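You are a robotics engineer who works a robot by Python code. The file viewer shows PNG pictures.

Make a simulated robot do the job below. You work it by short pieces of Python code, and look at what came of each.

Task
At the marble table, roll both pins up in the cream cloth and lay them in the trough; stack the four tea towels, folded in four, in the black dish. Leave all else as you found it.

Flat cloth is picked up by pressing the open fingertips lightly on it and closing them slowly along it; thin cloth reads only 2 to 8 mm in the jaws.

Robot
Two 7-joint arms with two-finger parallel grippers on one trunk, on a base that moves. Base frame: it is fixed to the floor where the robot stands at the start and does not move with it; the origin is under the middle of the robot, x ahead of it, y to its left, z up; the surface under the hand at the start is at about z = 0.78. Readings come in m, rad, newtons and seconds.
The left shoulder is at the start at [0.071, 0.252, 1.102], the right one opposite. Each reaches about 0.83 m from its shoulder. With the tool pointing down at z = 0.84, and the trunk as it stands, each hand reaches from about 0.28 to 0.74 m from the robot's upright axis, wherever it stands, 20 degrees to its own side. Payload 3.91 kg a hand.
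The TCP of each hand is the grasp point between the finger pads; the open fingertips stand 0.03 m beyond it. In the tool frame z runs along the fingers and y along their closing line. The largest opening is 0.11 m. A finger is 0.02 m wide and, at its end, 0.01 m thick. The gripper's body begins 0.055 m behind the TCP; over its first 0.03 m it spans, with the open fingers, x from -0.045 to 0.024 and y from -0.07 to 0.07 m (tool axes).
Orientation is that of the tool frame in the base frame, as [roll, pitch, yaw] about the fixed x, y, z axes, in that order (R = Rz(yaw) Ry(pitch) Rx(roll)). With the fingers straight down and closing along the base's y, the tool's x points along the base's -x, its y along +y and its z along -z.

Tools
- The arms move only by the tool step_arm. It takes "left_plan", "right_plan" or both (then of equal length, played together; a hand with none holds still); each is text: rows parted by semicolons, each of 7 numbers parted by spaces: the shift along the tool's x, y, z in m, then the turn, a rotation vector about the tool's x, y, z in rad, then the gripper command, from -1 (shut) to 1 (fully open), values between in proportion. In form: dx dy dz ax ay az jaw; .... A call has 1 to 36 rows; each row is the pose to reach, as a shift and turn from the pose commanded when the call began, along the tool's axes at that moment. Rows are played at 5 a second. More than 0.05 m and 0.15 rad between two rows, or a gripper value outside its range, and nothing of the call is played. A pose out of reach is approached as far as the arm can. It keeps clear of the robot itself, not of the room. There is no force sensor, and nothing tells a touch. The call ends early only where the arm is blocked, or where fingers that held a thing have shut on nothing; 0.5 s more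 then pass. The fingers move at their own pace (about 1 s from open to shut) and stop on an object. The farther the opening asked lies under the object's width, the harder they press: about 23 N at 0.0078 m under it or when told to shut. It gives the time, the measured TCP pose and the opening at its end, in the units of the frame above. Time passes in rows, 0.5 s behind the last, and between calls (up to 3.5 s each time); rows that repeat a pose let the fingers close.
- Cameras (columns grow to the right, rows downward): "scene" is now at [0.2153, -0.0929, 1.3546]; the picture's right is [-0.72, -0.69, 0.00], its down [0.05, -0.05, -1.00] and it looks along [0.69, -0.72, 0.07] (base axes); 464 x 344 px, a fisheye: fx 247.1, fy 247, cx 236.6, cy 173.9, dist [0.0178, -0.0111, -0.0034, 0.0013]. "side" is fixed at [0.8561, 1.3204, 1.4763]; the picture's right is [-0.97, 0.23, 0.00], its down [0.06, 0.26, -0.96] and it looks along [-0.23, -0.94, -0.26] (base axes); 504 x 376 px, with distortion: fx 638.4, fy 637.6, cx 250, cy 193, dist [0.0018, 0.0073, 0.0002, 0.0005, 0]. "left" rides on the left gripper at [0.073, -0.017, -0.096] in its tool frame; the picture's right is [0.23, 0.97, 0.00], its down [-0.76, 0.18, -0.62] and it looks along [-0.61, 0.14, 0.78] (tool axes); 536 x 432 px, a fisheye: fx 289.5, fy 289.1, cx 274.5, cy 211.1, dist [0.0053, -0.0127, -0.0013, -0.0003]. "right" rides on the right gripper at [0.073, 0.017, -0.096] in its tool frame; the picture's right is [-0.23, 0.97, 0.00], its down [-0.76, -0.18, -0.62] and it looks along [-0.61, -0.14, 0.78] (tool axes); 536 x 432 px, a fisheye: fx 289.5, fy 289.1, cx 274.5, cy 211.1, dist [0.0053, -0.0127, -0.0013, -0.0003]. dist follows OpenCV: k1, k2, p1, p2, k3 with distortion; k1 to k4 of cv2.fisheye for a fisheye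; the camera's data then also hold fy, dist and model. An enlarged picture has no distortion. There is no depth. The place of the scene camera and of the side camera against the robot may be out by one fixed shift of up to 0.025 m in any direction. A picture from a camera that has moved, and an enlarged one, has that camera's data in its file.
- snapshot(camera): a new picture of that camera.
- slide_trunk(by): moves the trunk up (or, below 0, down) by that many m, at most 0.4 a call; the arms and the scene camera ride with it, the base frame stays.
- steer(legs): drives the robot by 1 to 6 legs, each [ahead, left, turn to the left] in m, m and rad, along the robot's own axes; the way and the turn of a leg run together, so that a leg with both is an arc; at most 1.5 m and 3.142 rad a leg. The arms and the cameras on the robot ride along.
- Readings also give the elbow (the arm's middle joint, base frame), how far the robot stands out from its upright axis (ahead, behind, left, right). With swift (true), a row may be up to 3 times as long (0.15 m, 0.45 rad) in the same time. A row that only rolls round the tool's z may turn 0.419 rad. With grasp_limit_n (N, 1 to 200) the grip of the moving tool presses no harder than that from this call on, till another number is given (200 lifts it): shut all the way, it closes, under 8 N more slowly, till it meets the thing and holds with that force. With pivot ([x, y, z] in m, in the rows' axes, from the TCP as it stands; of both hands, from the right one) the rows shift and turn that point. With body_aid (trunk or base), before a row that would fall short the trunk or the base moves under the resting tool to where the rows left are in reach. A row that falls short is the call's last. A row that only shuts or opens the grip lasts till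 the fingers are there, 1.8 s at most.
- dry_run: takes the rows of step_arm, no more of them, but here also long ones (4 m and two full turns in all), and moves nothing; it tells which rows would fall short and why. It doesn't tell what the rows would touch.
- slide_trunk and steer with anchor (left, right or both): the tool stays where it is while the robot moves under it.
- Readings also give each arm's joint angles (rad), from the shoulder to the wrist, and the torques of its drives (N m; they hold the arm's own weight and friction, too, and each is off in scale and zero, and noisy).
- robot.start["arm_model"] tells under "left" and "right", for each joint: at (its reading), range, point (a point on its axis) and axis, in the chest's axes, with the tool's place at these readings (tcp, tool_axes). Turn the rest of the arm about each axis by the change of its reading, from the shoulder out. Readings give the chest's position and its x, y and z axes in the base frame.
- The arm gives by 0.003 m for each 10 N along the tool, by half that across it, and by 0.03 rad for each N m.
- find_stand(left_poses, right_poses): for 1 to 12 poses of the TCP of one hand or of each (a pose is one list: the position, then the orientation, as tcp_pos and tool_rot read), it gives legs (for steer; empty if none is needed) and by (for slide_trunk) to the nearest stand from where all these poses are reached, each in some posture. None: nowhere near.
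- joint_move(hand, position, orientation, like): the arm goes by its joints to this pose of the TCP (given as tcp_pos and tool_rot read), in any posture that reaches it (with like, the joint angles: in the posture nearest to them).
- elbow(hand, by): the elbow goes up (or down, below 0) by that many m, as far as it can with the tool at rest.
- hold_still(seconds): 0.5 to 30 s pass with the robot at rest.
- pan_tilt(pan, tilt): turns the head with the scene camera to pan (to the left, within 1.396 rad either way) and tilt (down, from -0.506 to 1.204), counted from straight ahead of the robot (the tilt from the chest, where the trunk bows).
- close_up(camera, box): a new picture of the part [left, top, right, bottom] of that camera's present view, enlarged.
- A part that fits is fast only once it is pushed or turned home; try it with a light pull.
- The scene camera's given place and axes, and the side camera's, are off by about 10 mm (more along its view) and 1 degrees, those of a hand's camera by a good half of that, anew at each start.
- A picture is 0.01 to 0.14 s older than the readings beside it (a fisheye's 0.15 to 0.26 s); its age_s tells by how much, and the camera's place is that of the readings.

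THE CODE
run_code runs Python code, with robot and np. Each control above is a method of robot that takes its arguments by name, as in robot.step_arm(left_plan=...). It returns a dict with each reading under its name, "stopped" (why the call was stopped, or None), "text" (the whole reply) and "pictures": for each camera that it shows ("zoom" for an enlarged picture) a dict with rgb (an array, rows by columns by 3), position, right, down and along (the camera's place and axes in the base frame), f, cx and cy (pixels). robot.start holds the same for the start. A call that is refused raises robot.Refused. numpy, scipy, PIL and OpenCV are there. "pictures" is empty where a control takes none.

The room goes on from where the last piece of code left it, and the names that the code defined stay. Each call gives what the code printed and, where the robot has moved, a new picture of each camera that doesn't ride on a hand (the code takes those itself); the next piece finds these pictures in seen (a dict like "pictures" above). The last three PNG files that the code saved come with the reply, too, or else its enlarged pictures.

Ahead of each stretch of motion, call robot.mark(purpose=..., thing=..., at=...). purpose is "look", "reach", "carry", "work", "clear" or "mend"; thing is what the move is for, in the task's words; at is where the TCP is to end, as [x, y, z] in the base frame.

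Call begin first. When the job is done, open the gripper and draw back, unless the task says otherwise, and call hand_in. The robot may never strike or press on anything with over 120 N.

Request:
begin()

```text
The code runs in /workdir/runs/start0.
time_s: 0.0
left_tcp_pos: [0.3613, -0.0598, 1.3129]
left_tool_rot: [-3.124, 0.0, -3.128]
left_finger_gap: 0.11
left_joint angles: [2.922, -0.065, -1.375, 1.052, 2.306, -2.009, 1.395]
left_joint torques: [14.1, 6.07, 3.19, -4.28, 0.17, -0.09, 0.01]
left_elbow: [0.288, 0.2012, 1.3501]
right_tcp_pos: [0.2967, -0.311, 1.3519]
right_tool_rot: [-3.14, 0.002, -3.136]
right_finger_gap: 0.11
right_joint angles: [0.66, 2.546, 0.557, 1.555, -0.456, 2.009, -2.655]
right_joint torques: [4.39, 6.11, 3.54, -5.51, 0.0, 0.03, -0.01]
right_elbow: [0.0561, -0.425, 1.387]
trunk travel left (down, up): [-0.366, 0.148]
robot x, y, heading: [-0.0002, 0.0011, 0.0]
stands out: [0.41, 0.3, 0.31, 0.51]
chest position: [0.0531, -0.0, 1.1116]
chest axes: [[0.8691, 0.0, -0.4946], [0.0, 1.0, 0.0], [0.4946, 0.0, 0.8691]]
head pan, tilt: [-0.812, -0.066]
at 0 s; pictures: scene, side
```

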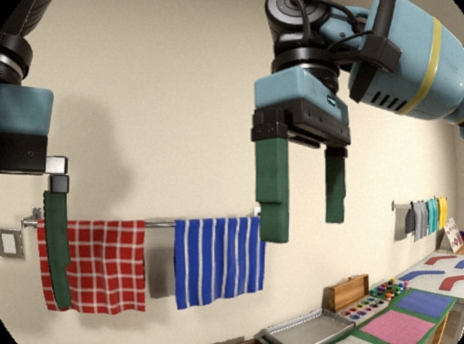

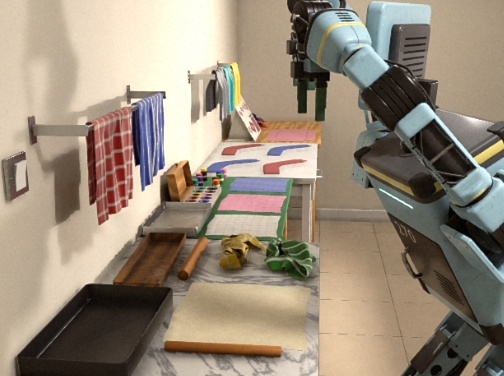

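```python
import json
print(robot.start.keys())
print(robot.start['arm_model'])
print(robot.start['text'])
for k,v in robot.start['pictures'].items():
    print(k,{a:(b if a!='rgb' else b.shape) for a,b in v.items()})
r=robot.close_up(camera='side',box=[0,190,340,376])
r=robot.close_up(camera='side',box=[0,70,220,240])
print([m for m in dir(robot) if not m.startswith('_')])
```

```text
dict_keys(['stopped', 'text', 'time_s', 'left_tcp_pos', 'left_tool_rot', 'left_finger_gap', 'left_joint angles', 'left_joint torques', 'left_elbow', 'right_tcp_pos', 'right_tool_rot', 'right_finger_gap', 'right_joint angles', 'right_joint torques', 'right_elbow', 'trunk travel left (down, up)', 'robot x, y, heading', 'stands out', 'chest position', 'chest axes', 'head pan, tilt', 'pictures', 'arm_model'])
{'left': {'at': [2.92098, -0.0637, -1.37532, 1.05261, 2.30523, -2.00905, 1.39504], 'range': [[-1.15192, 2.96706], [-0.40143, 2.56563], [-2.56563, 2.56563], [0.03491, 2.51327], [-2.86234, 2.86234], [-2.00713, 2.00713], [-3.00197, 3.00197]], 'point': [[0.02, 0.182, 0.0], [0.02, 0.252, 0.0], [0.0418, 0.2456, 0.0972], [0.0866, 0.2014, 0.3235], [0.0885, 0.1276, 0.395], [0.0742, -0.0566, 0.4924], [0.1014, -0.0576, 0.4446]], 'axis': [[0.0, -1.0, 0.0], [-0.9758, 0.0, 0.2188], [-0.2183, 0.0637, -0.9738], [0.9545, -0.1939, -0.2267], [0.0684, 0.882, -0.4662], [-0.8552, -0.1888, -0.4827], [-0.4943, 0.0167, 0.8691]], 'slides': [False, False, False, False, False, False, False], 'tcp': [0.1682, -0.0598, 0.3273], 'tool_axes': [[-0.8693, -0.0142, -0.4941], [-0.0041, 0.9998, -0.0216], [0.4943, -0.0167, -0.8691]]}, 'right': {'at': [0.65904, 2.54644, 0.55624, 1.55561, -0.45623, 2.00975, -2.65465], 'range': [[-1.15192, 2.96706], [-0.40143, 2.56563], [-2.56563, 2.56563], [0.03491, 2.51327], [-2.86234, 2.86234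], [-2.00713, 2.00713], [-3.00197, 3.00197]], 'point': [[0.02, -0.182, 0.0], [0.02, -0.252, 0.0], [-0.0306, -0.308, 0.0654], [-0.1341, -0.4255, 0.2405], [-0.1021, -0.4004, 0.3349], [-0.0013, -0.3108, 0.4945], [0.026, -0.3109, 0.4467]], 'axis': [[0.0, -1.0, 0.0], [-0.7905, 0.0, -0.6124], [-0.5071, -0.5607, 0.6546], [-0.709, 0.7032, 0.0531], [0.4824, 0.4286, 0.764], [-0.4098, 0.8812, -0.2356], [0.4958, -0.0016, -0.8684]], 'slides': [False, False, False, False, False, False, False], 'tcp': [0.0929, -0.3111, 0.3295], 'tool_axes': [[-0.8684, -0.0055, -0.4958], [-0.004, 1.0, -0.0041], [0.4958, -0.0016, -0.8684]]}}
time_s: 0.0
left_tcp_pos: [0.3613, -0.0598, 1.3129]
left_tool_rot: [-3.124, 0.0, -3.128]
left_finger_gap: 0.11
left_joint angles: [2.922, -0.065, -1.375, 1.052, 2.306, -2.009, 1.395]
left_joint torques: [14.1, 6.07, 3.19, -4.28, 0.17, -0.09, 0.01]
left_elbow: [0.288, 0.2012, 1.3501]
right_tcp_pos: [0.2967, -0.311, 1.3519]
right_tool_rot: [-3.14, 0.002, -3.136]
right_finger_gap: 0.11
right_joint angles: [0.66, 2.546, 0.557, 1.555, -0.456, 2.009, -2.655]
right_joint torques: [4.39, 6.11, 3.54, -5.51, 0.0, 0.03, -0.01]
right_elbow: [0.0561, -0.425, 1.387]
trunk travel left (down, up): [-0.366, 0.148]
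robot x, y, heading: [-0.0002, 0.0011, 0.0]
stands out: [0.41, 0.3, 0.31, 0.51]
chest position: [0.0531, -0.0, 1.1116]
chest axes: [[0.8691, 0.0, -0.4946], [0.0, 1.0, 0.0], [0.4946, 0.0, 0.8691]]
head pan, tilt: [-0.812, -0.066]
scene {'position': array([ 0.2153, -0.0929,  1.3546]), 'right': array([-0.7249, -0.6889,  0.    ]), 'down': array([ 0.0459, -0.0483, -0.9978]), 'along': array([ 0.6873, -0.7233,  0.0666]), 'f': 247.1, 'cx': 236.6, 'cy': 173.9, 'fy': 247.0, 'dist': array([ 0.0178, -0.0111, -0.0034,  0.0013]), 'model': 'fisheye', 'age_s': 0.224, 'rgb': (344, 464, 3)}
right {'position': array([ 0.2236, -0.2951,  1.447 ]), 'right': array([ 2.215e-01,  9.752e-01, -7.000e-04]), 'down': array([ 0.7626, -0.1727,  0.6234]), 'along': array([ 0.6079, -0.1386, -0.7819]), 'f': 289.5, 'cx': 274.5, 'cy': 211.1, 'fy': 289.1, 'dist': array([ 0.0053, -0.0127, -0.0013, -0.0003]), 'model': 'fisheye', 'age_s': 0.191, 'rgb': (432, 536, 3)}
left {'position': array([ 0.2879, -0.076 ,  1.4093]), 'right': array([-0.2419,  0.9702, -0.0151]), 'down': array([0.7597, 0.199 , 0.6191]), 'along': array([ 0.6037,  0.1383, -0.7851]), 'f': 289.5, 'cx': 274.5, 'cy': 211.1, 'fy': 289.1, 'dist': array([ 0.0053, -0.0127, -0.0013, -0.0003]), 'model': 'fisheye', 'age_s': 0.18, 'rgb': (432, 536, 3)}
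side {'position': array([0.8561, 1.3204, 1.4763]), 'right': array([-0.9721,  0.2346,  0.    ]), 'down': array([ 0.0615,  0.255 , -0.965 ]), 'along': array([-0.2264, -0.9381, -0.2623]), 'f': 638.4, 'cx': 250.0, 'cy': 193.0, 'fy': 637.6, 'dist': array([0.0018, 0.0073, 0.0002, 0.0005, 0.    ]), 'model': 'radial', 'age_s': 0.034, 'rgb': (376, 504, 3)}
['Refused', 'start']
at 0 s; pictures: 002_zoom.png, 003_zoom.png
```

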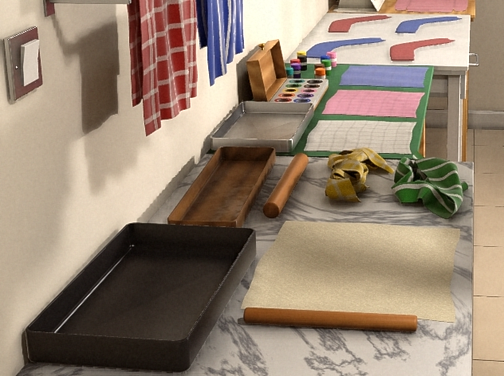

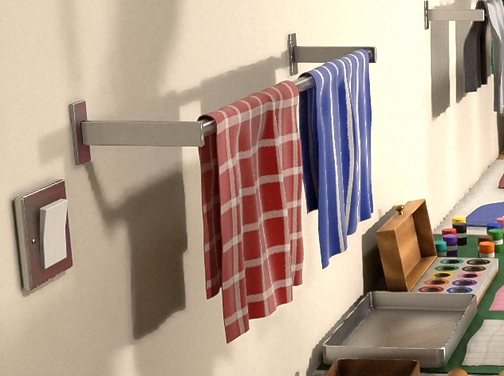

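```python
robot.mark(purpose="look",thing="marble table",at=[0.3613,-0.0598,1.3129])
r=robot.pan_tilt(pan=0.0,tilt=0.4)
print(r['text'])
```

```text
time_s: 2.3
left_tcp_pos: [0.3613, -0.0598, 1.3129]
left_tool_rot: [-3.124, 0.0, -3.128]
left_finger_gap: 0.11
left_joint angles: [2.922, -0.065, -1.375, 1.052, 2.306, -2.009, 1.395]
left_joint torques: [14.1, 6.12, 3.13, -4.26, 0.17, -0.1, 0.0]
left_elbow: [0.288, 0.2012, 1.3501]
right_tcp_pos: [0.2967, -0.311, 1.3519]
right_tool_rot: [-3.14, 0.002, -3.136]
right_finger_gap: 0.11
right_joint angles: [0.66, 2.546, 0.557, 1.555, -0.456, 2.009, -2.655]
right_joint torques: [4.34, 6.26, 3.6, -5.56, 0.01, 0.05, 0.01]
right_elbow: [0.0561, -0.425, 1.387]
trunk travel left (down, up): [-0.366, 0.148]
robot x, y, heading: [-0.0002, 0.0011, 0.0]
stands out: [0.41, 0.3, 0.31, 0.51]
chest position: [0.0531, -0.0, 1.1116]
chest axes: [[0.8691, 0.0, -0.4946], [0.0, 1.0, 0.0], [0.4946, 0.0, 0.8691]]
head pan, tilt: [-0.002, 0.4]
at 2 s; pictures: scene, side
```

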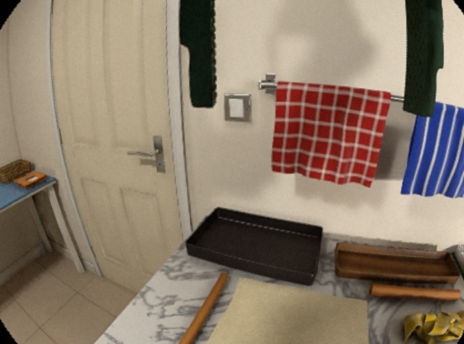

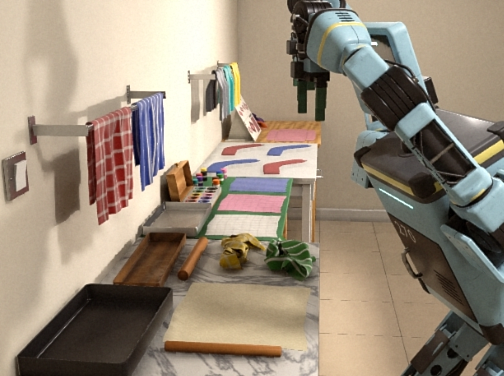

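```python
import pickle
P={}
P['s0']=seen['scene']; P['side0']=seen['side']
from PIL import Image
r=robot.pan_tilt(pan=-0.2,tilt=0.8)
print(r['pictures'].keys())
for c in ['scene','left','right']:
    r=robot.snapshot(camera=c); p=r['pictures'][c]; P[c+'1']=p
    print(c,{a:(b if a!='rgb' else b.shape) for a,b in p.items()})
    Image.fromarray(p['rgb']).resize((p['rgb'].shape[1]*2,p['rgb'].shape[0]*2),Image.LANCZOS).save(f'{c}.png')
```

```text
dict_keys([])
scene {'position': array([ 2.5650e-01, -1.0000e-04,  1.2932e+00]), 'right': array([-0.0012, -1.    ,  0.    ]), 'down': array([-3.899e-01,  5.000e-04, -9.209e-01]), 'along': array([ 0.9209, -0.0011, -0.3899]), 'f': 247.1, 'cx': 236.6, 'cy': 173.9, 'fy': 247.0, 'dist': array([ 0.0178, -0.0111, -0.0034,  0.0013]), 'model': 'fisheye', 'age_s': 0.222, 'rgb': (344, 464, 3)}
left {'position': array([ 0.2879, -0.076 ,  1.4093]), 'right': array([-0.2418,  0.9702, -0.0151]), 'down': array([0.7597, 0.199 , 0.6191]), 'along': array([ 0.6037,  0.1383, -0.7851]), 'f': 289.5, 'cx': 274.5, 'cy': 211.1, 'fy': 289.1, 'dist': array([ 0.0053, -0.0127, -0.0013, -0.0003]), 'model': 'fisheye', 'age_s': 0.179, 'rgb': (432, 536, 3)}
right {'position': array([ 0.2236, -0.2951,  1.447 ]), 'right': array([ 2.214e-01,  9.752e-01, -7.000e-04]), 'down': array([ 0.7626, -0.1727,  0.6235]), 'along': array([ 0.6079, -0.1386, -0.7819]), 'f': 289.5, 'cx': 274.5, 'cy': 211.1, 'fy': 289.1, 'dist': array([ 0.0053, -0.0127, -0.0013, -0.0003]), 'model': 'fisheye', 'age_s': 0.189, 'rgb': (432, 536, 3)}
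at 3 s; pictures: scene, side, scene.png, left.png, right.png
```

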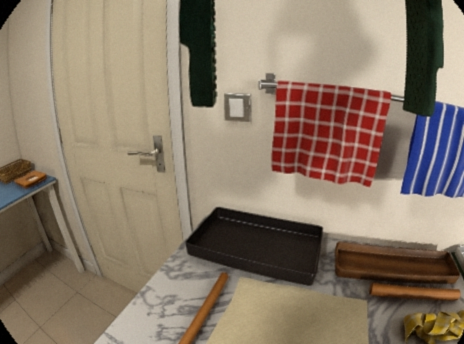

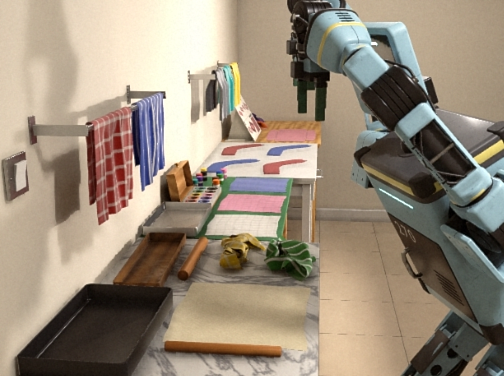

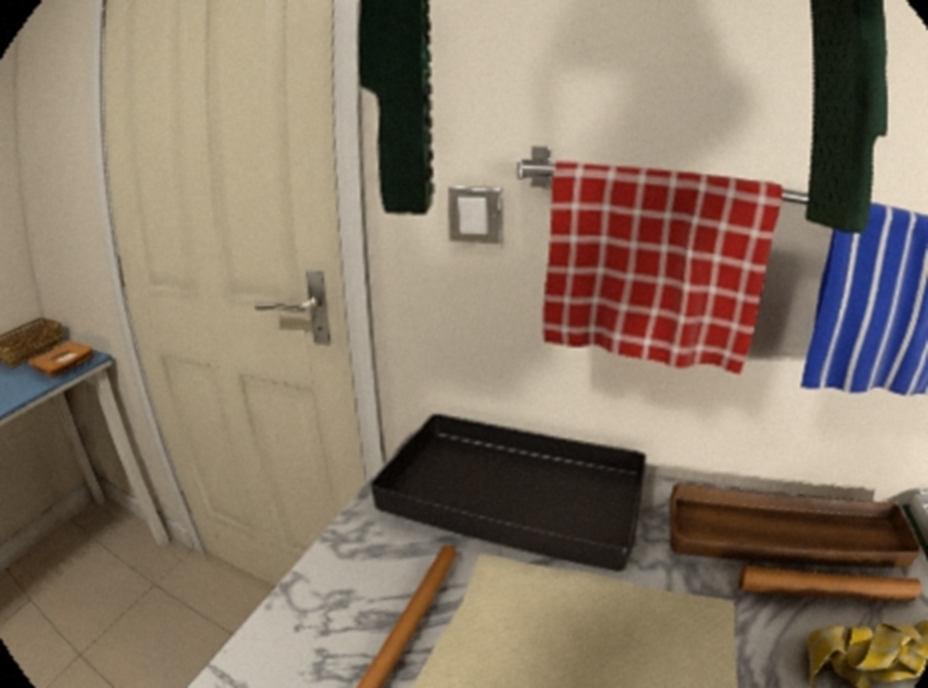

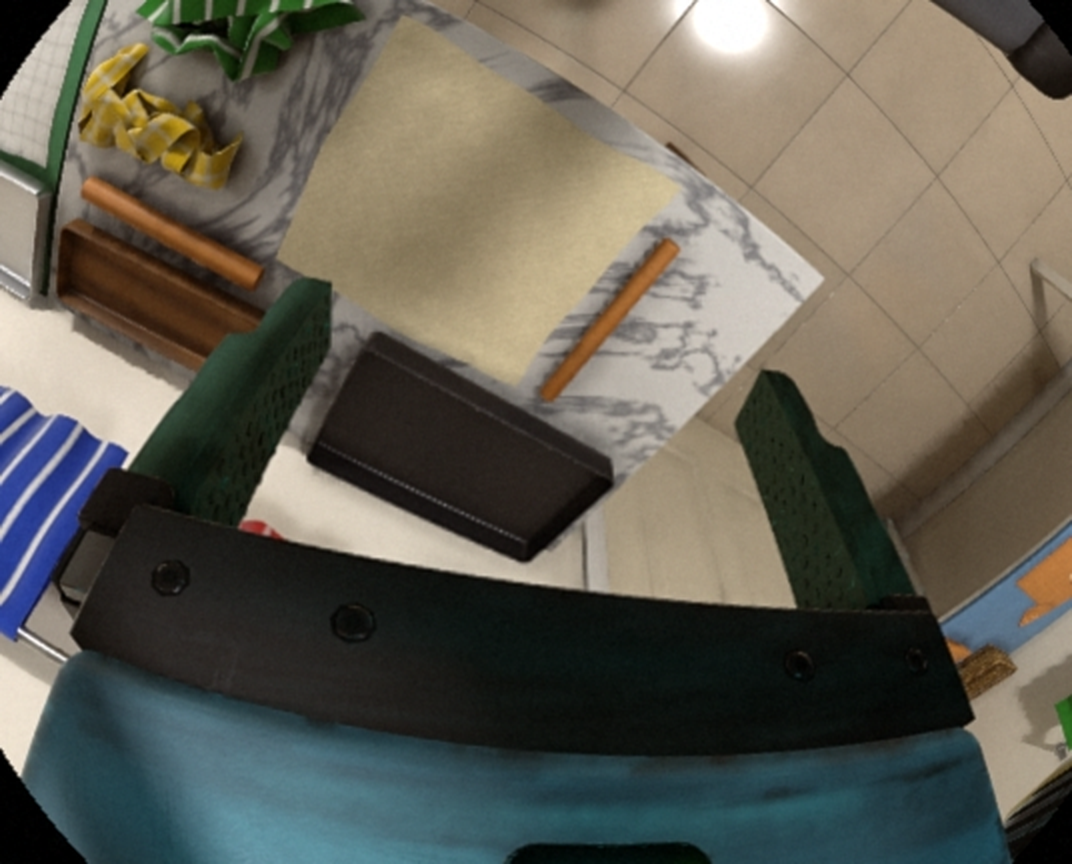

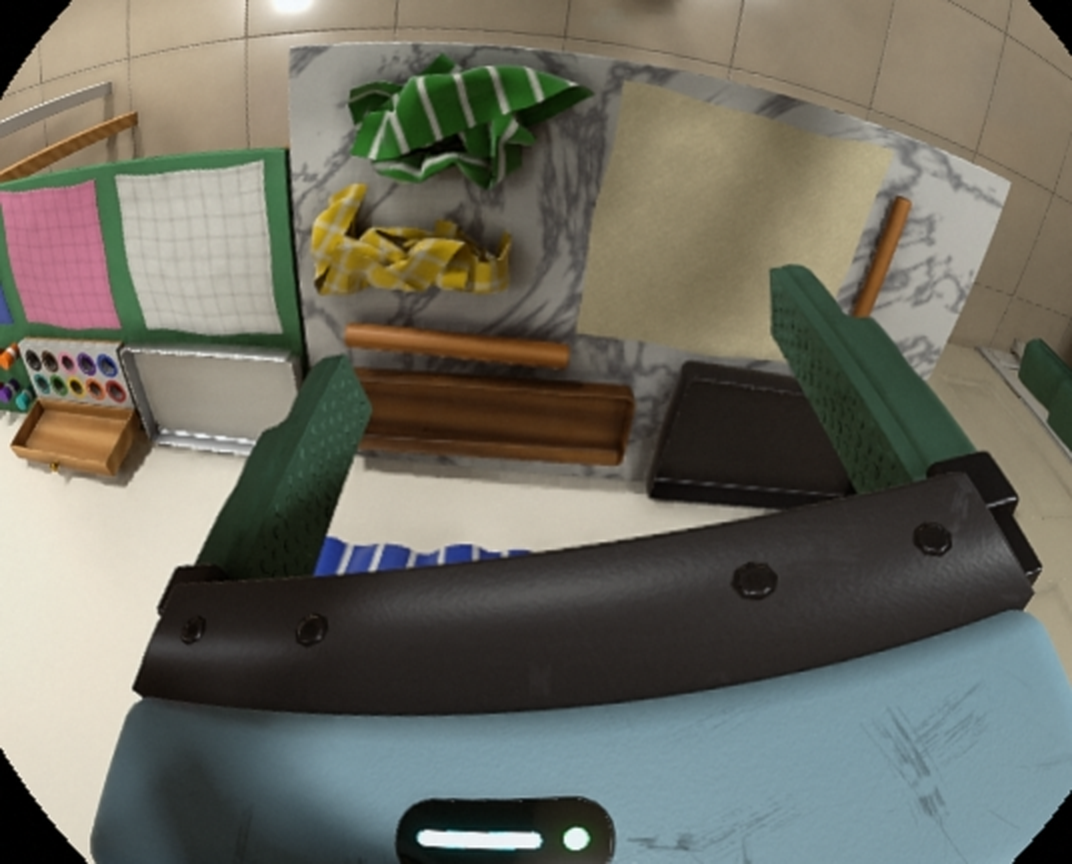

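```python
r=robot.snapshot(camera='scene')
print(r['text'], r['stopped'])
```

```text
taken None
at 3 s; pictures: none, as the robot has not moved
```

```python
src='''
import numpy as np, cv2
from PIL import Image, ImageDraw
from scipy.spatial.transform import Rotation as Rot, Slerp
def camR(p):
    return np.array([p['right'],p['down'],p['along']],float)
def proj(p,X):
    X=np.asarray(X,float); sh=X.shape[:-1]
    Xc=(X.reshape(-1,3)-np.array(p['position']))@camR(p).T
    f=p['f']; fy=p.get('fy',f); d=p.get('dist',None); m=p.get('model',None)
    if m=='fisheye':
        r=np.hypot(Xc[:,0],Xc[:,1])+1e-12; th=np.arctan2(r,Xc[:,2])
        td=th*(1+d[0]*th**2+d[1]*th**4+d[2]*th**6+d[3]*th**8)
        td=np.where(th>1.5,10,td)
        x=td*Xc[:,0]/r; y=td*Xc[:,1]/r
    else:
        z=np.where(Xc[:,2]>1e-3,Xc[:,2],1e-3)
        x=Xc[:,0]/z; y=Xc[:,1]/z
        if d is not None and m=='radial':
            r2=x*x+y*y; k=1+d[0]*r2+d[1]*r2*r2+d[4]*r2**3
            x,y=x*k+2*d[2]*x*y+d[3]*(r2+2*x*x), y*k+d[2]*(r2+2*y*y)+2*d[3]*x*y
    return np.stack([f*x+p['cx'],fy*y+p['cy']],-1).reshape(sh+(2,))
def ray(p,uv):
    f=p['f']; fy=p.get('fy',f); d=p.get('dist',None); m=p.get('model',None)
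    x=(uv[0]-p['cx'])/f; y=(uv[1]-p['cy'])/fy
    if m=='fisheye':
        td=np.hypot(x,y)+1e-12; th=td
        for i in range(30): th=td/(1+d[0]*th**2+d[1]*th**4+d[2]*th**6+d[3]*th**8)
        v=np.array([np.sin(th)*x/td,np.sin(th)*y/td,np.cos(th)])
    else:
        if d is not None and m=='radial':
            q=cv2.undistortPoints(np.array([[[x,y]]],float),np.eye(3),np.array(d,float))[0,0]; x,y=q
        v=np.array([x,y,1.0])
    v=camR(p).T@v
    return v/np.linalg.norm(v)
def onz(p,uv,z):
    v=ray(p,uv); o=np.array(p['position']); return o+v*(z-o[2])/v[2]
def tri(obs):
    A=np.zeros((3,3)); b=np.zeros(3); L=[]
    for p,uv in obs:
        v=ray(p,uv); o=np.array(p['position']); M=np.eye(3)-np.outer(v,v); A+=M; b+=M@o; L.append((M,o))
    X=np.linalg.solve(A,b)
    return X,[round(float(np.linalg.norm(M@(X-o))),4) for M,o in L]
def ortho(p,z,xr,yr,s=1000,grid=0.05,name=None,marks=None):
    # up=+x, left=+y
    xs=np.arange(xr[1],xr[0],-1/s); ys=np.arange(yr[1],yr[0],-1/s)
    X,Y=np.meshgrid(xs,ys,indexing='ij')
    uv=proj(p,np.stack([X,Y,np.full_like(X,z)],-1)).astype(np.float32)
    im=cv2.remap(np.ascontiguousarray(p['rgb']),uv[...,0],uv[...,1],cv2.INTER_CUBIC)
    I=Image.fromarray(im)
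    if grid:
        D=ImageDraw.Draw(I,'RGBA')
        for x in np.arange(np.ceil(xr[0]/grid)*grid,xr[1],grid):
            r=(xr[1]-x)*s; D.line([(0,r),(I.width,r)],fill=(0,255,255,70)); D.text((2,r-11),'%.2f'%x,fill=(255,0,0,255))
        for y in np.arange(np.ceil(yr[0]/grid)*grid,yr[1],grid):
            c=(yr[1]-y)*s; D.line([(c,0),(c,I.height)],fill=(0,255,255,70)); D.text((c+2,2),'%.2f'%y,fill=(255,0,0,255))
    if marks is not None:
        D=ImageDraw.Draw(I,'RGBA')
        for m in marks:
            r=(xr[1]-m[0])*s; c=(yr[1]-m[1])*s; D.ellipse([c-3,r-3,c+3,r+3],outline=(255,0,255,255))
    if name: I.save(name)
    return I
def big(p,name,k=2,box=None,gain=1.0):
    I=Image.fromarray(np.clip(p['rgb']*gain,0,255).astype(np.uint8))
    if box: I=I.crop(box)
    I=I.resize((int(I.width*k),int(I.height*k)),Image.LANCZOS); I.save(name); return I
'''
open('/workdir/runs/start0/h.py','w').write(src); exec(src)
ortho(P['right1'],0.78,(0.2,1.05),(-0.9,0.55),s=900,name='a.png')
ortho(P['left1'],0.78,(0.2,1.05),(-0.9,0.55),s=900,name='b.png')
ortho(P['scene1'],0.78,(0.2,1.05),(-0.9,0.55),s=900,name='c.png')
```

```text
at 3 s; pictures: a.png, b.png, c.png
```

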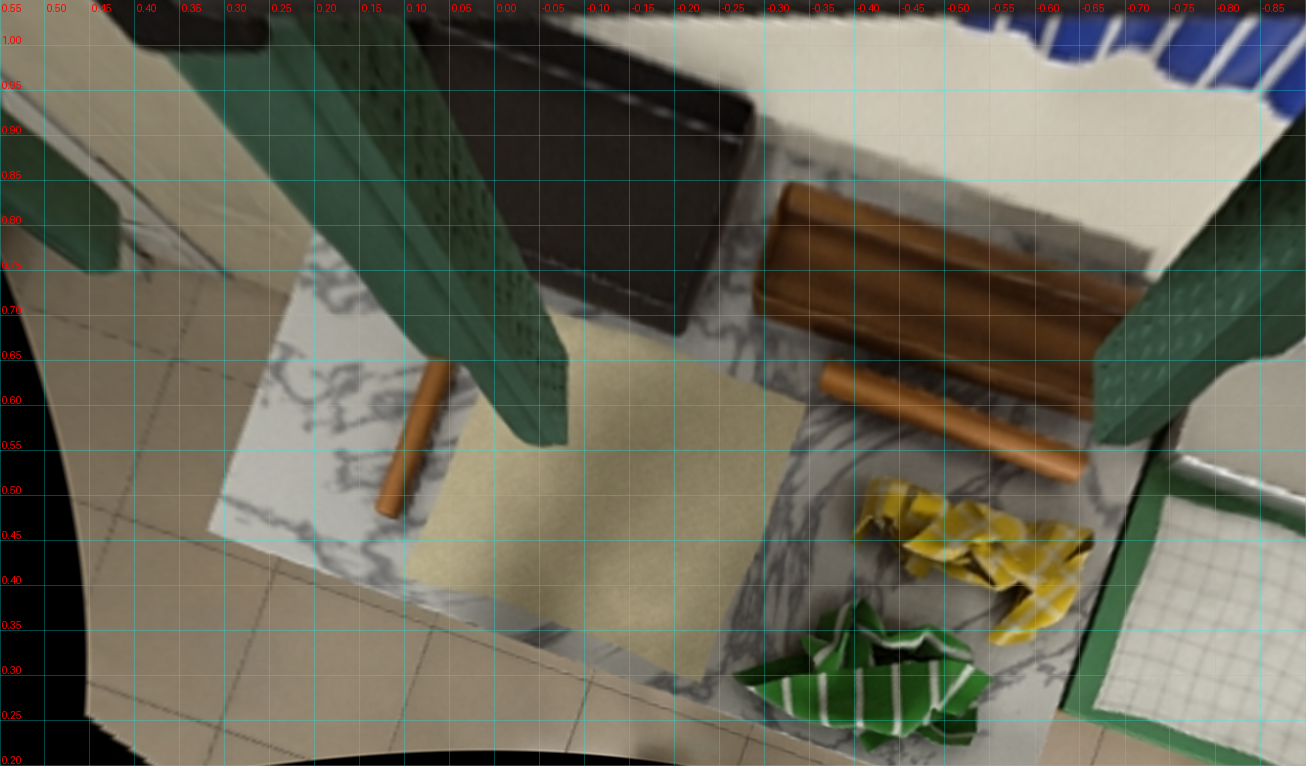

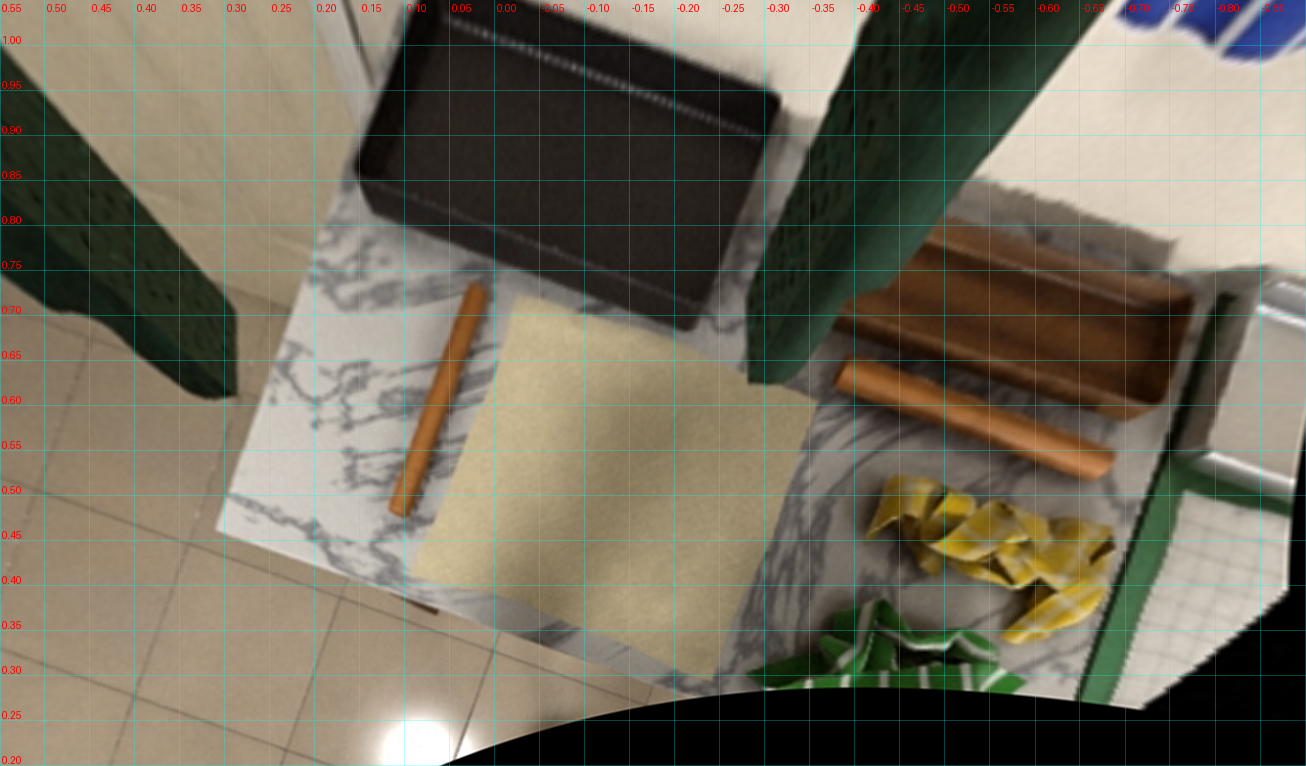

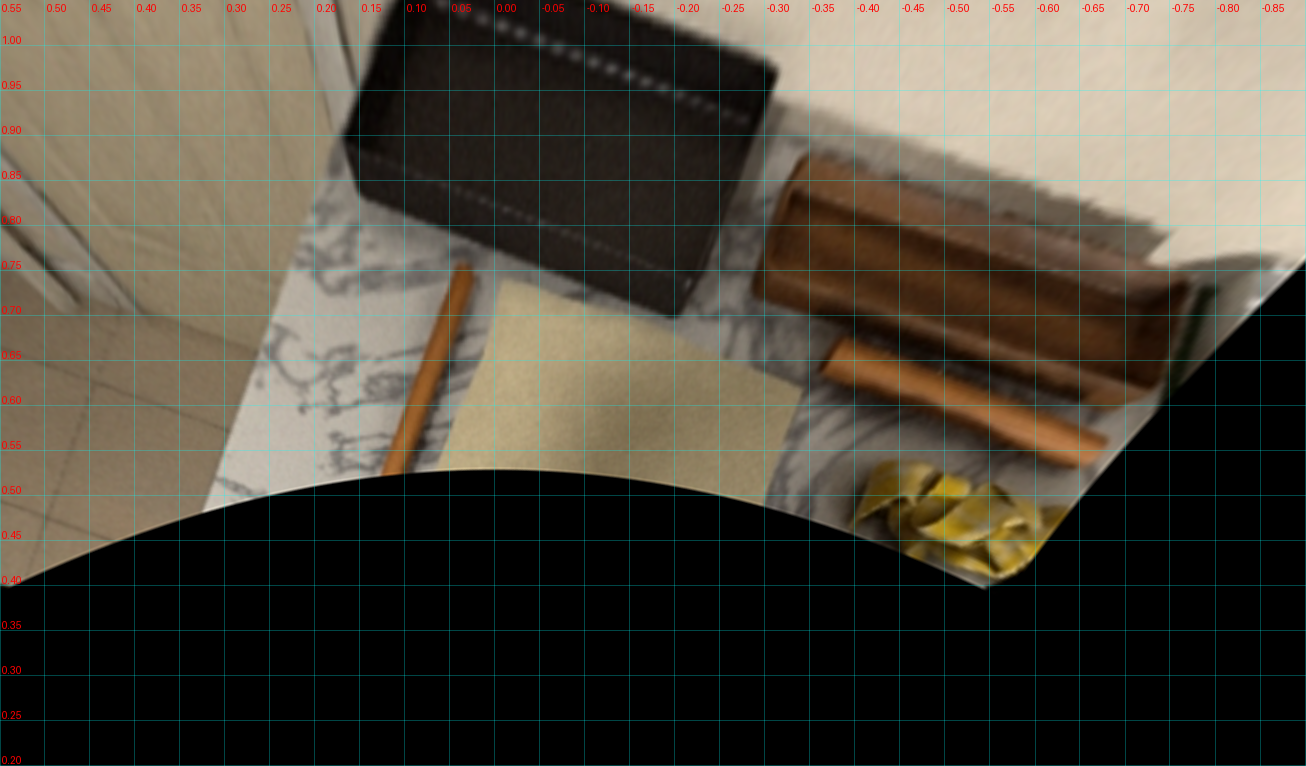

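```python
def cu(cam,box):
    r=robot.close_up(camera=cam,box=[int(b) for b in box]); return r['pictures']['zoom']
P['r_z1']=cu('right',[140,10,340,170])
P['r_z2']=cu('right',[150,130,340,250])
P['l_z1']=cu('left',[130,0,430,290])
for k in ['r_z1','r_z2','l_z1']:
    print({a:(b if a!='rgb' else b.shape) for a,b in P[k].items()})
```

```text
{'position': array([ 0.2236, -0.2951,  1.447 ]), 'right': array([ 2.214e-01,  9.752e-01, -7.000e-04]), 'down': array([ 0.7626, -0.1727,  0.6235]), 'along': array([ 0.6079, -0.1386, -0.7819]), 'f': 597.9, 'cx': 369.6, 'cy': 587.6, 'age_s': 0.189, 'rgb': (536, 536, 3)}
{'position': array([ 0.2236, -0.2951,  1.447 ]), 'right': array([ 2.214e-01,  9.752e-01, -7.000e-04]), 'down': array([ 0.7626, -0.1727,  0.6235]), 'along': array([ 0.6079, -0.1386, -0.7819]), 'f': 756.3, 'cx': 356.9, 'cy': 329.6, 'age_s': 0.189, 'rgb': (536, 536, 3)}
{'position': array([ 0.2879, -0.076 ,  1.4093]), 'right': array([-0.2418,  0.9702, -0.0151]), 'down': array([0.7597, 0.199 , 0.6191]), 'along': array([ 0.6037,  0.1383, -0.7851]), 'f': 367.3, 'cx': 254.9, 'cy': 401.4, 'age_s': 0.179, 'rgb': (536, 536, 3)}
at 3 s; pictures: 012_zoom.png, 013_zoom.png, 014_zoom.png
```

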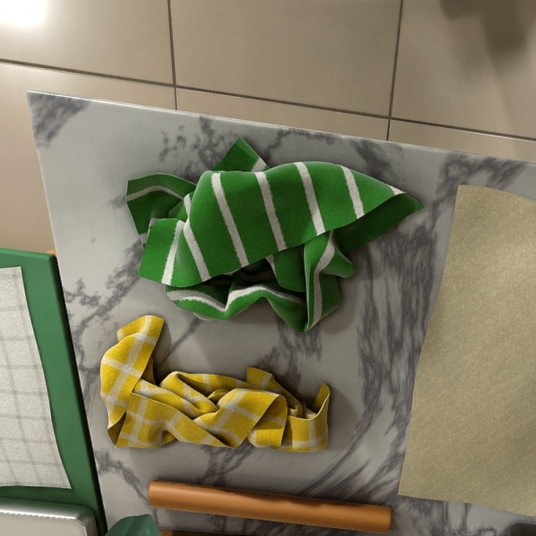

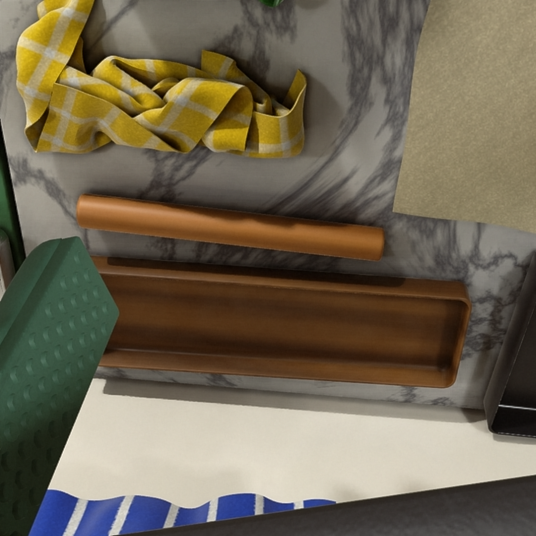

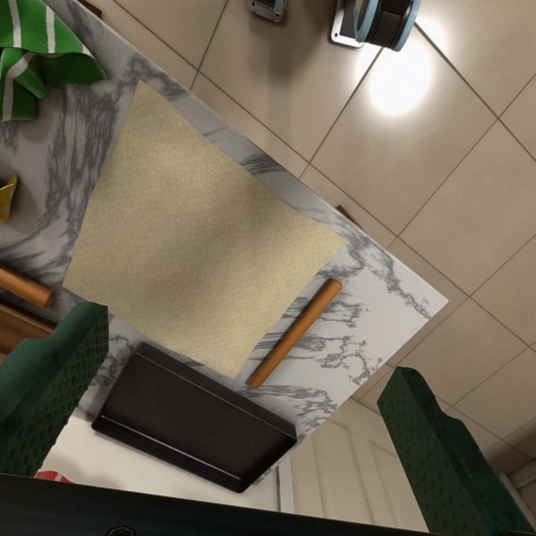

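```python
src2='''
A0=np.radians(-18.6)
RT=Rot.from_euler('z',A0).as_matrix()   # table axes in base
def T2B(p): return RT@np.asarray(p,float)
def B2T(p): return RT.T@np.asarray(p,float)
def tcam(p):
    q=dict(p)
    for k in ['position','right','down','along']: q[k]=B2T(p[k])
    return q
def cu(cam,box):
    r=robot.close_up(camera=cam,box=[int(b) for b in box]); return tcam(r['pictures']['zoom'])
def snap(cam):
    r=robot.snapshot(camera=cam); return tcam(r['pictures'][cam])
'''
open('h.py','a').write(src2); exec(src2)
Q={k:tcam(v) for k,v in P.items()}
ortho(Q['right1'],0.78,(0.28,1.05),(-0.62,0.5),s=1100,name='a.png')
ortho(Q['l_z1'],0.78,(0.28,1.05),(-0.62,0.5),s=1100,name='b.png')
Q['sd_z1']=cu('side',[0,200,340,376])
ortho(Q['sd_z1'],0.78,(0.28,1.05),(-0.62,0.5),s=1100,name='c.png')
```

```text
at 3 s; pictures: a.png, b.png, c.png
```

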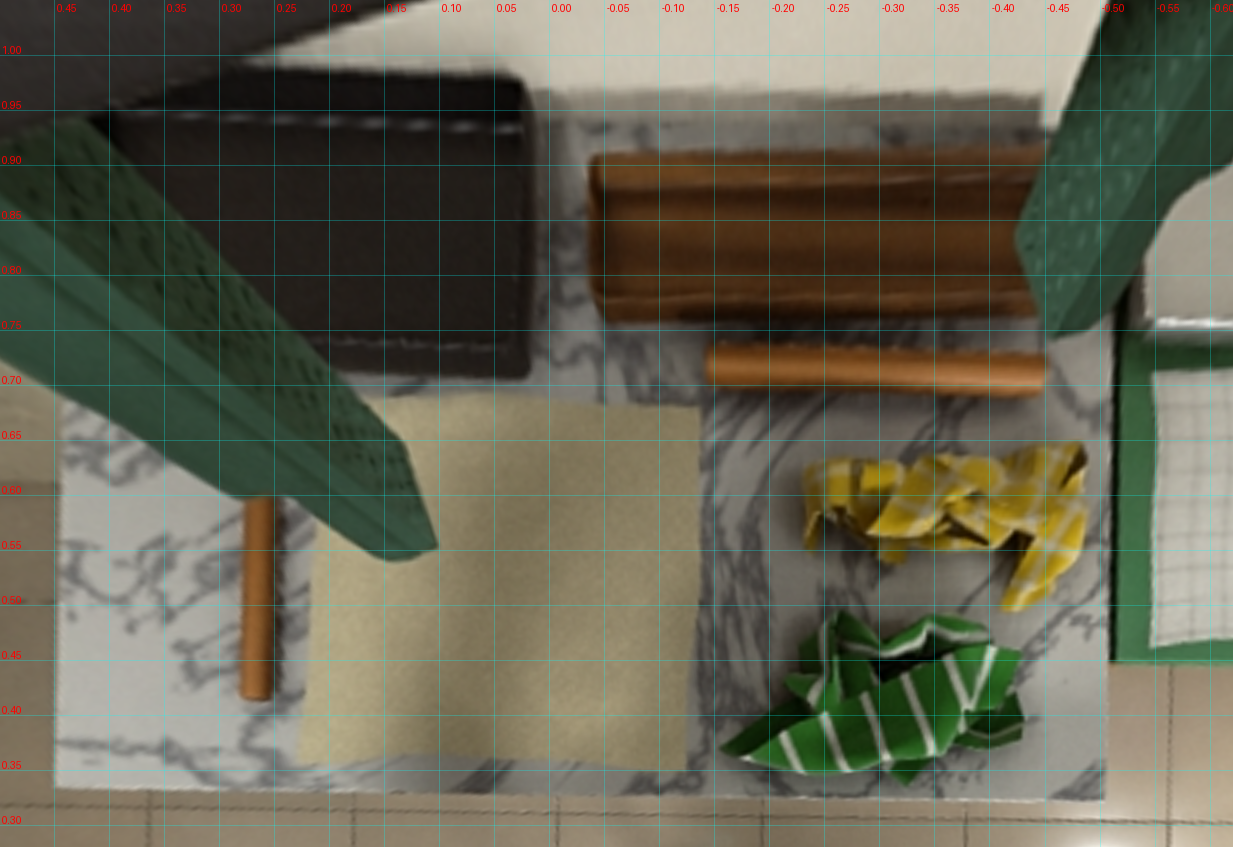

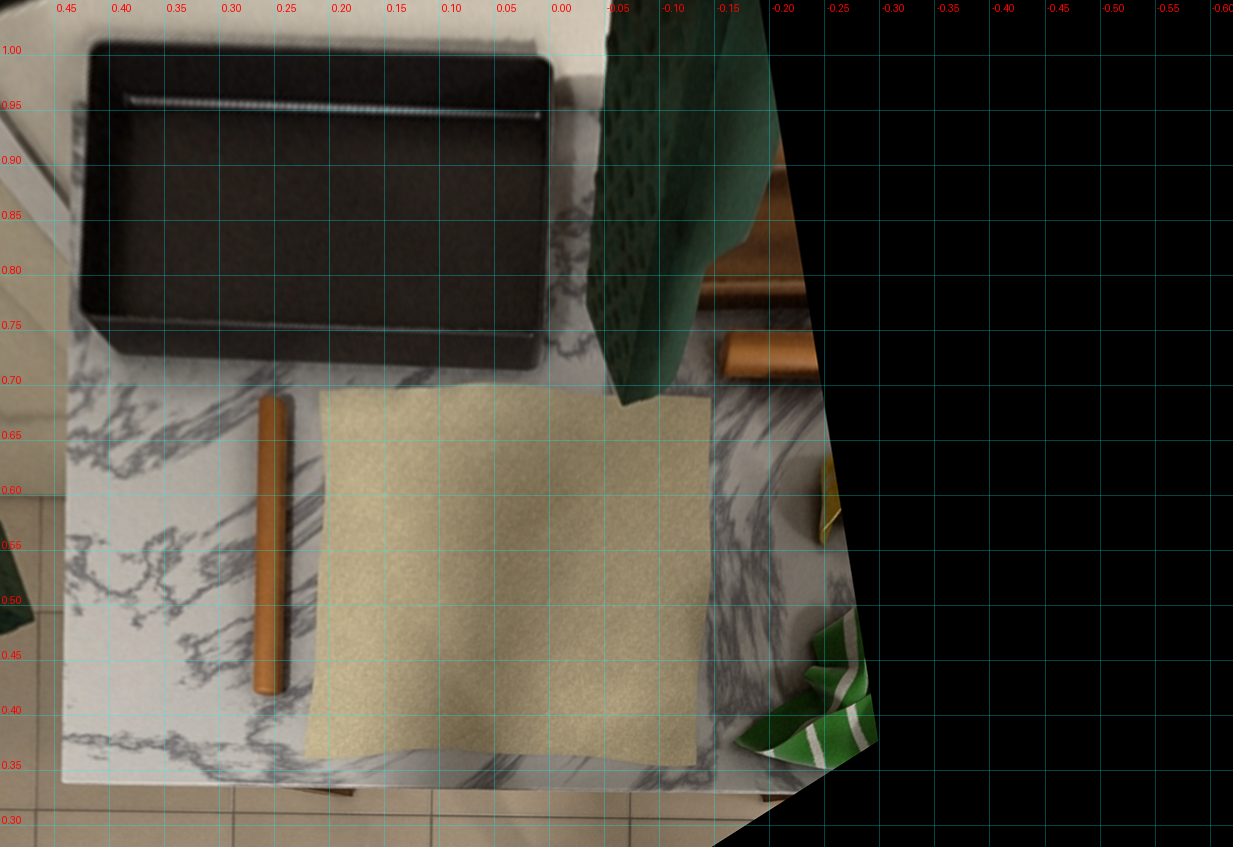

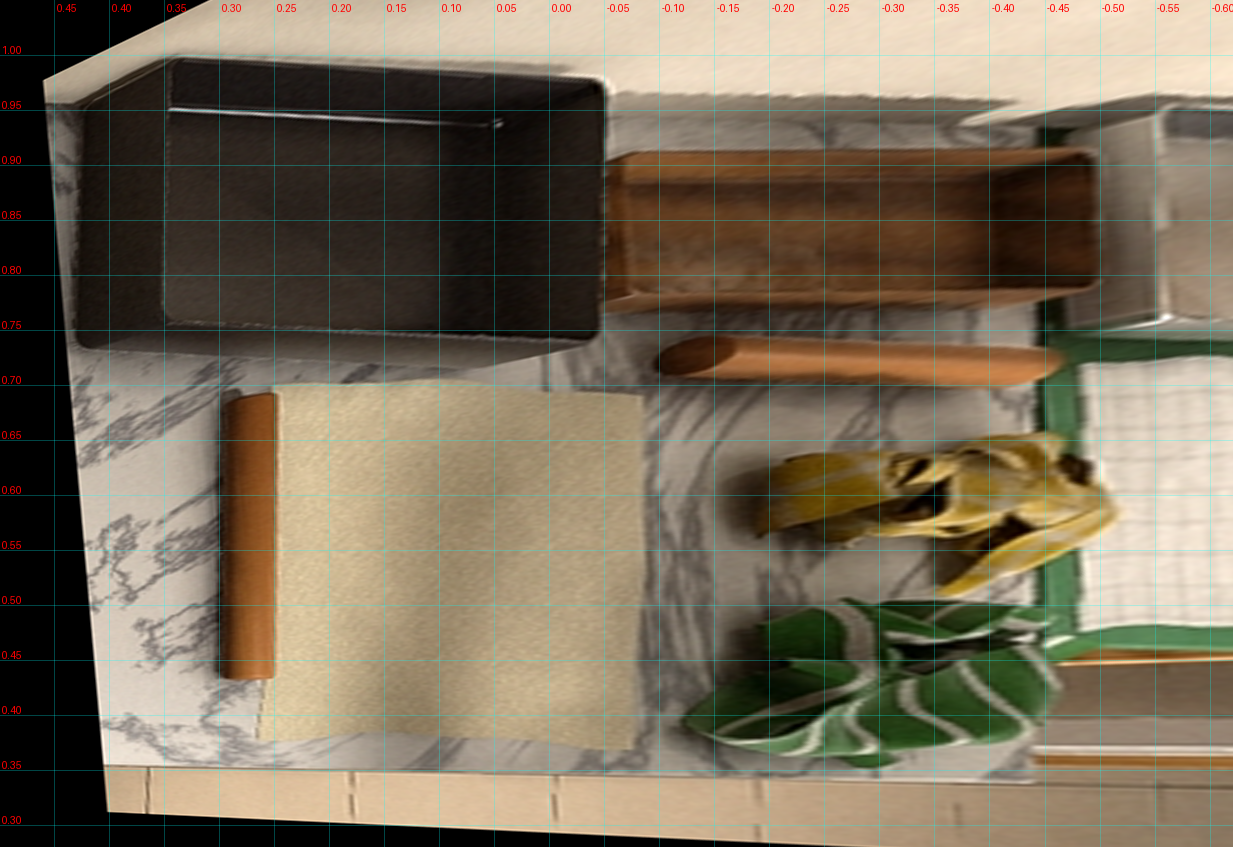

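```python
Q['sc_z1']=cu('scene',[250,60,464,220])
Q['sd_z2']=cu('side',[70,80,190,235])
for k in ['sc_z1','sd_z2']: print(Q[k]['rgb'].shape)
big(Q['sc_z1'],'a.png',2); big(Q['sd_z2'],'b.png',2)
```

```text
(464, 464, 3)
(376, 504, 3)
at 3 s; pictures: a.png, b.png
```

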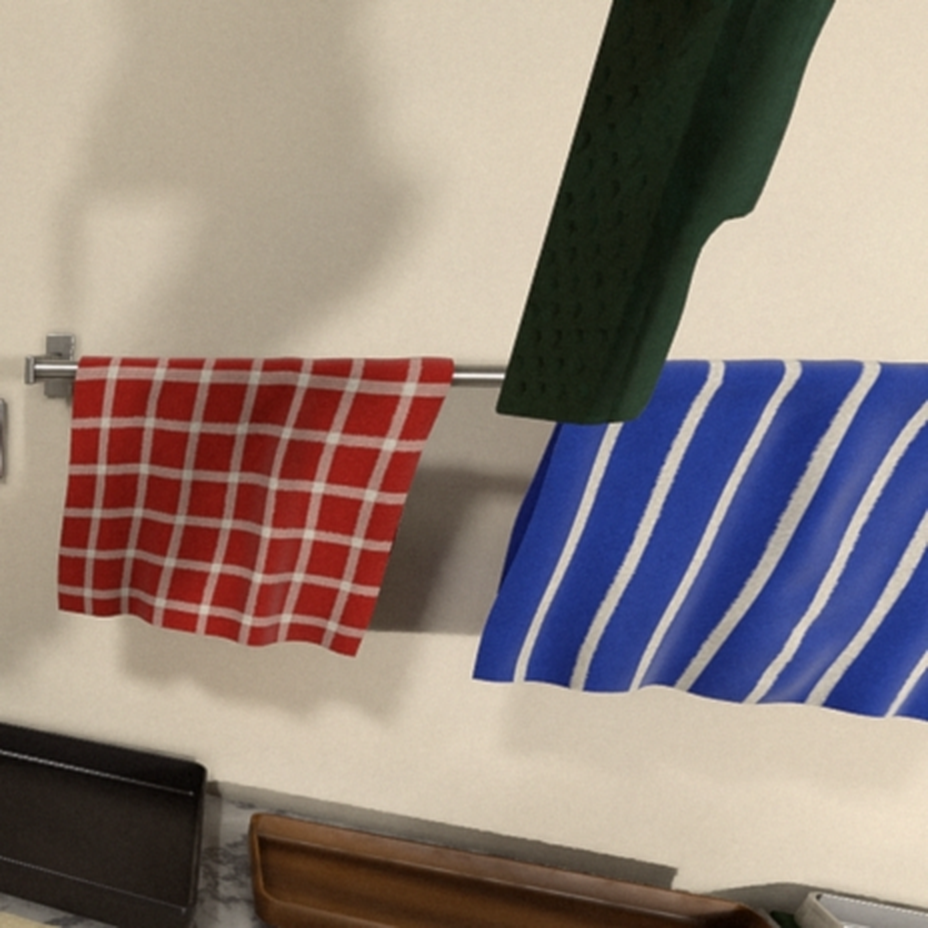

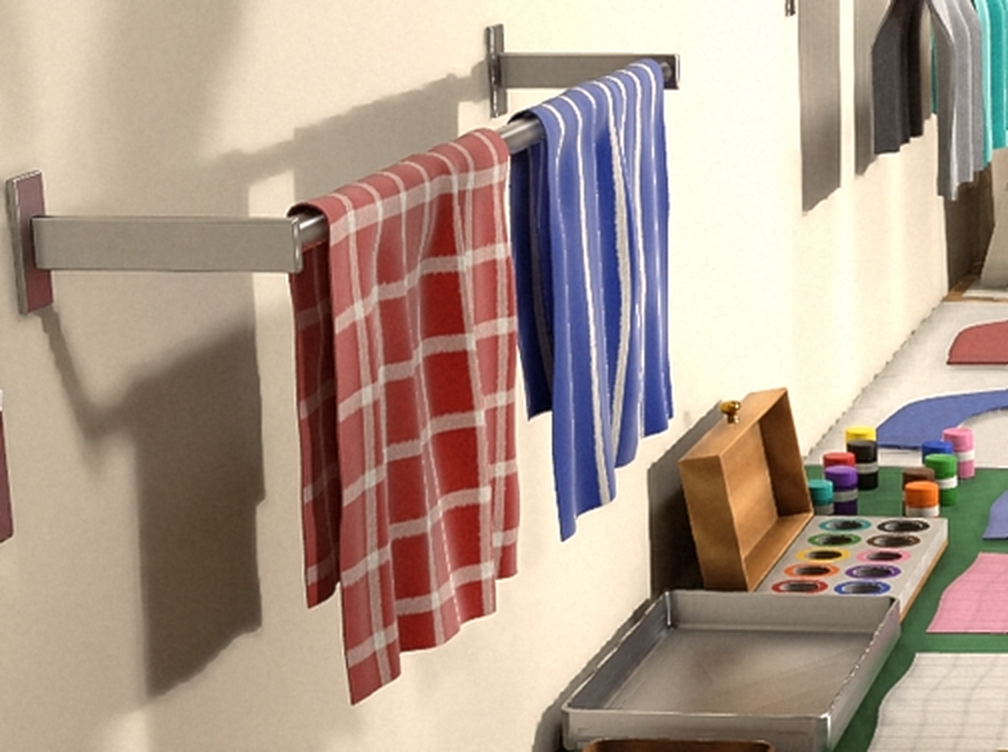

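```python
a=Q['sc_z1']; b=Q['sd_z2']
h=lambda x,y:(x/2,y/2)
for n,pa,pb in [('red TL',(80,357),(303,203)),('red TR',(452,358),(490,128)),('red BL',(58,609),(352,704)),('red BR',(356,657),(517,576)),('blue BL',(473,678),(562,542)),('bracket',(28,368),(298,244))]:
    print(n,*tri([(a,h(*pa)),(b,h(*pb))]))
s0=tcam(robot.start['pictures']['scene'])
for n,pa,pb in [('red BR',(145,313),(517,576)),('red TR',(146,221),(490,128)),('blue BL',(177,309),(562,542)),('blue TL',(176,219),(522,112)),('blue BR',(264,290),(668,428)),('blue TR',(258,217),(652,60))]:
    print(n,*tri([(s0,pa),(b,h(*pb))]))
def onu(p,uv,u):
    v=ray(p,uv); o=np.array(p['position']); return o+v*(u-o[0])/v[0]
def onv(p,uv,vv):
    v=ray(p,uv); o=np.array(p['position']); return o+v*(vv-o[1])/v[1]
print('red back BL',onv(b,h(308,607),0.22),'blue back',onv(b,h(530,418),-0.11))
```

```text
red TL [0.86013111 0.1825116  1.2707922 ] [0.0087, 0.0087]
red TR [ 0.85109133 -0.09356597  1.27032342] [0.0106, 0.0106]
red BL [0.85337244 0.18765248 1.03529513] [0.0072, 0.0072]
red BR [ 0.84881938 -0.08227227  1.02370945] [0.0092, 0.0092]
blue BL [ 0.84647298 -0.17164864  1.01907963] [0.0091, 0.0091]
bracket [0.8484945  0.22627039 1.26076029] [0.0096, 0.0096]
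red BR [ 0.84649813 -0.07404826  1.02327185] [0.0067, 0.0067]
red TR [ 0.85234499 -0.09320611  1.2683751 ] [0.0087, 0.0087]
blue BL [ 0.84504702 -0.16182458  1.02174486] [0.0096, 0.0096]
blue TL [ 0.85600038 -0.17155207  1.26917116] [0.0108, 0.0108]
blue BR [ 0.84494258 -0.44095372  1.02705582] [0.0117, 0.0117]
blue TR [ 0.83503842 -0.40688258  1.26943175] [0.0077, 0.0077]
red back BL [0.85719736 0.22       1.08468211] blue back [ 0.84211138 -0.11        1.09765144]
at 3 s; pictures: none, as the robot has not moved
```

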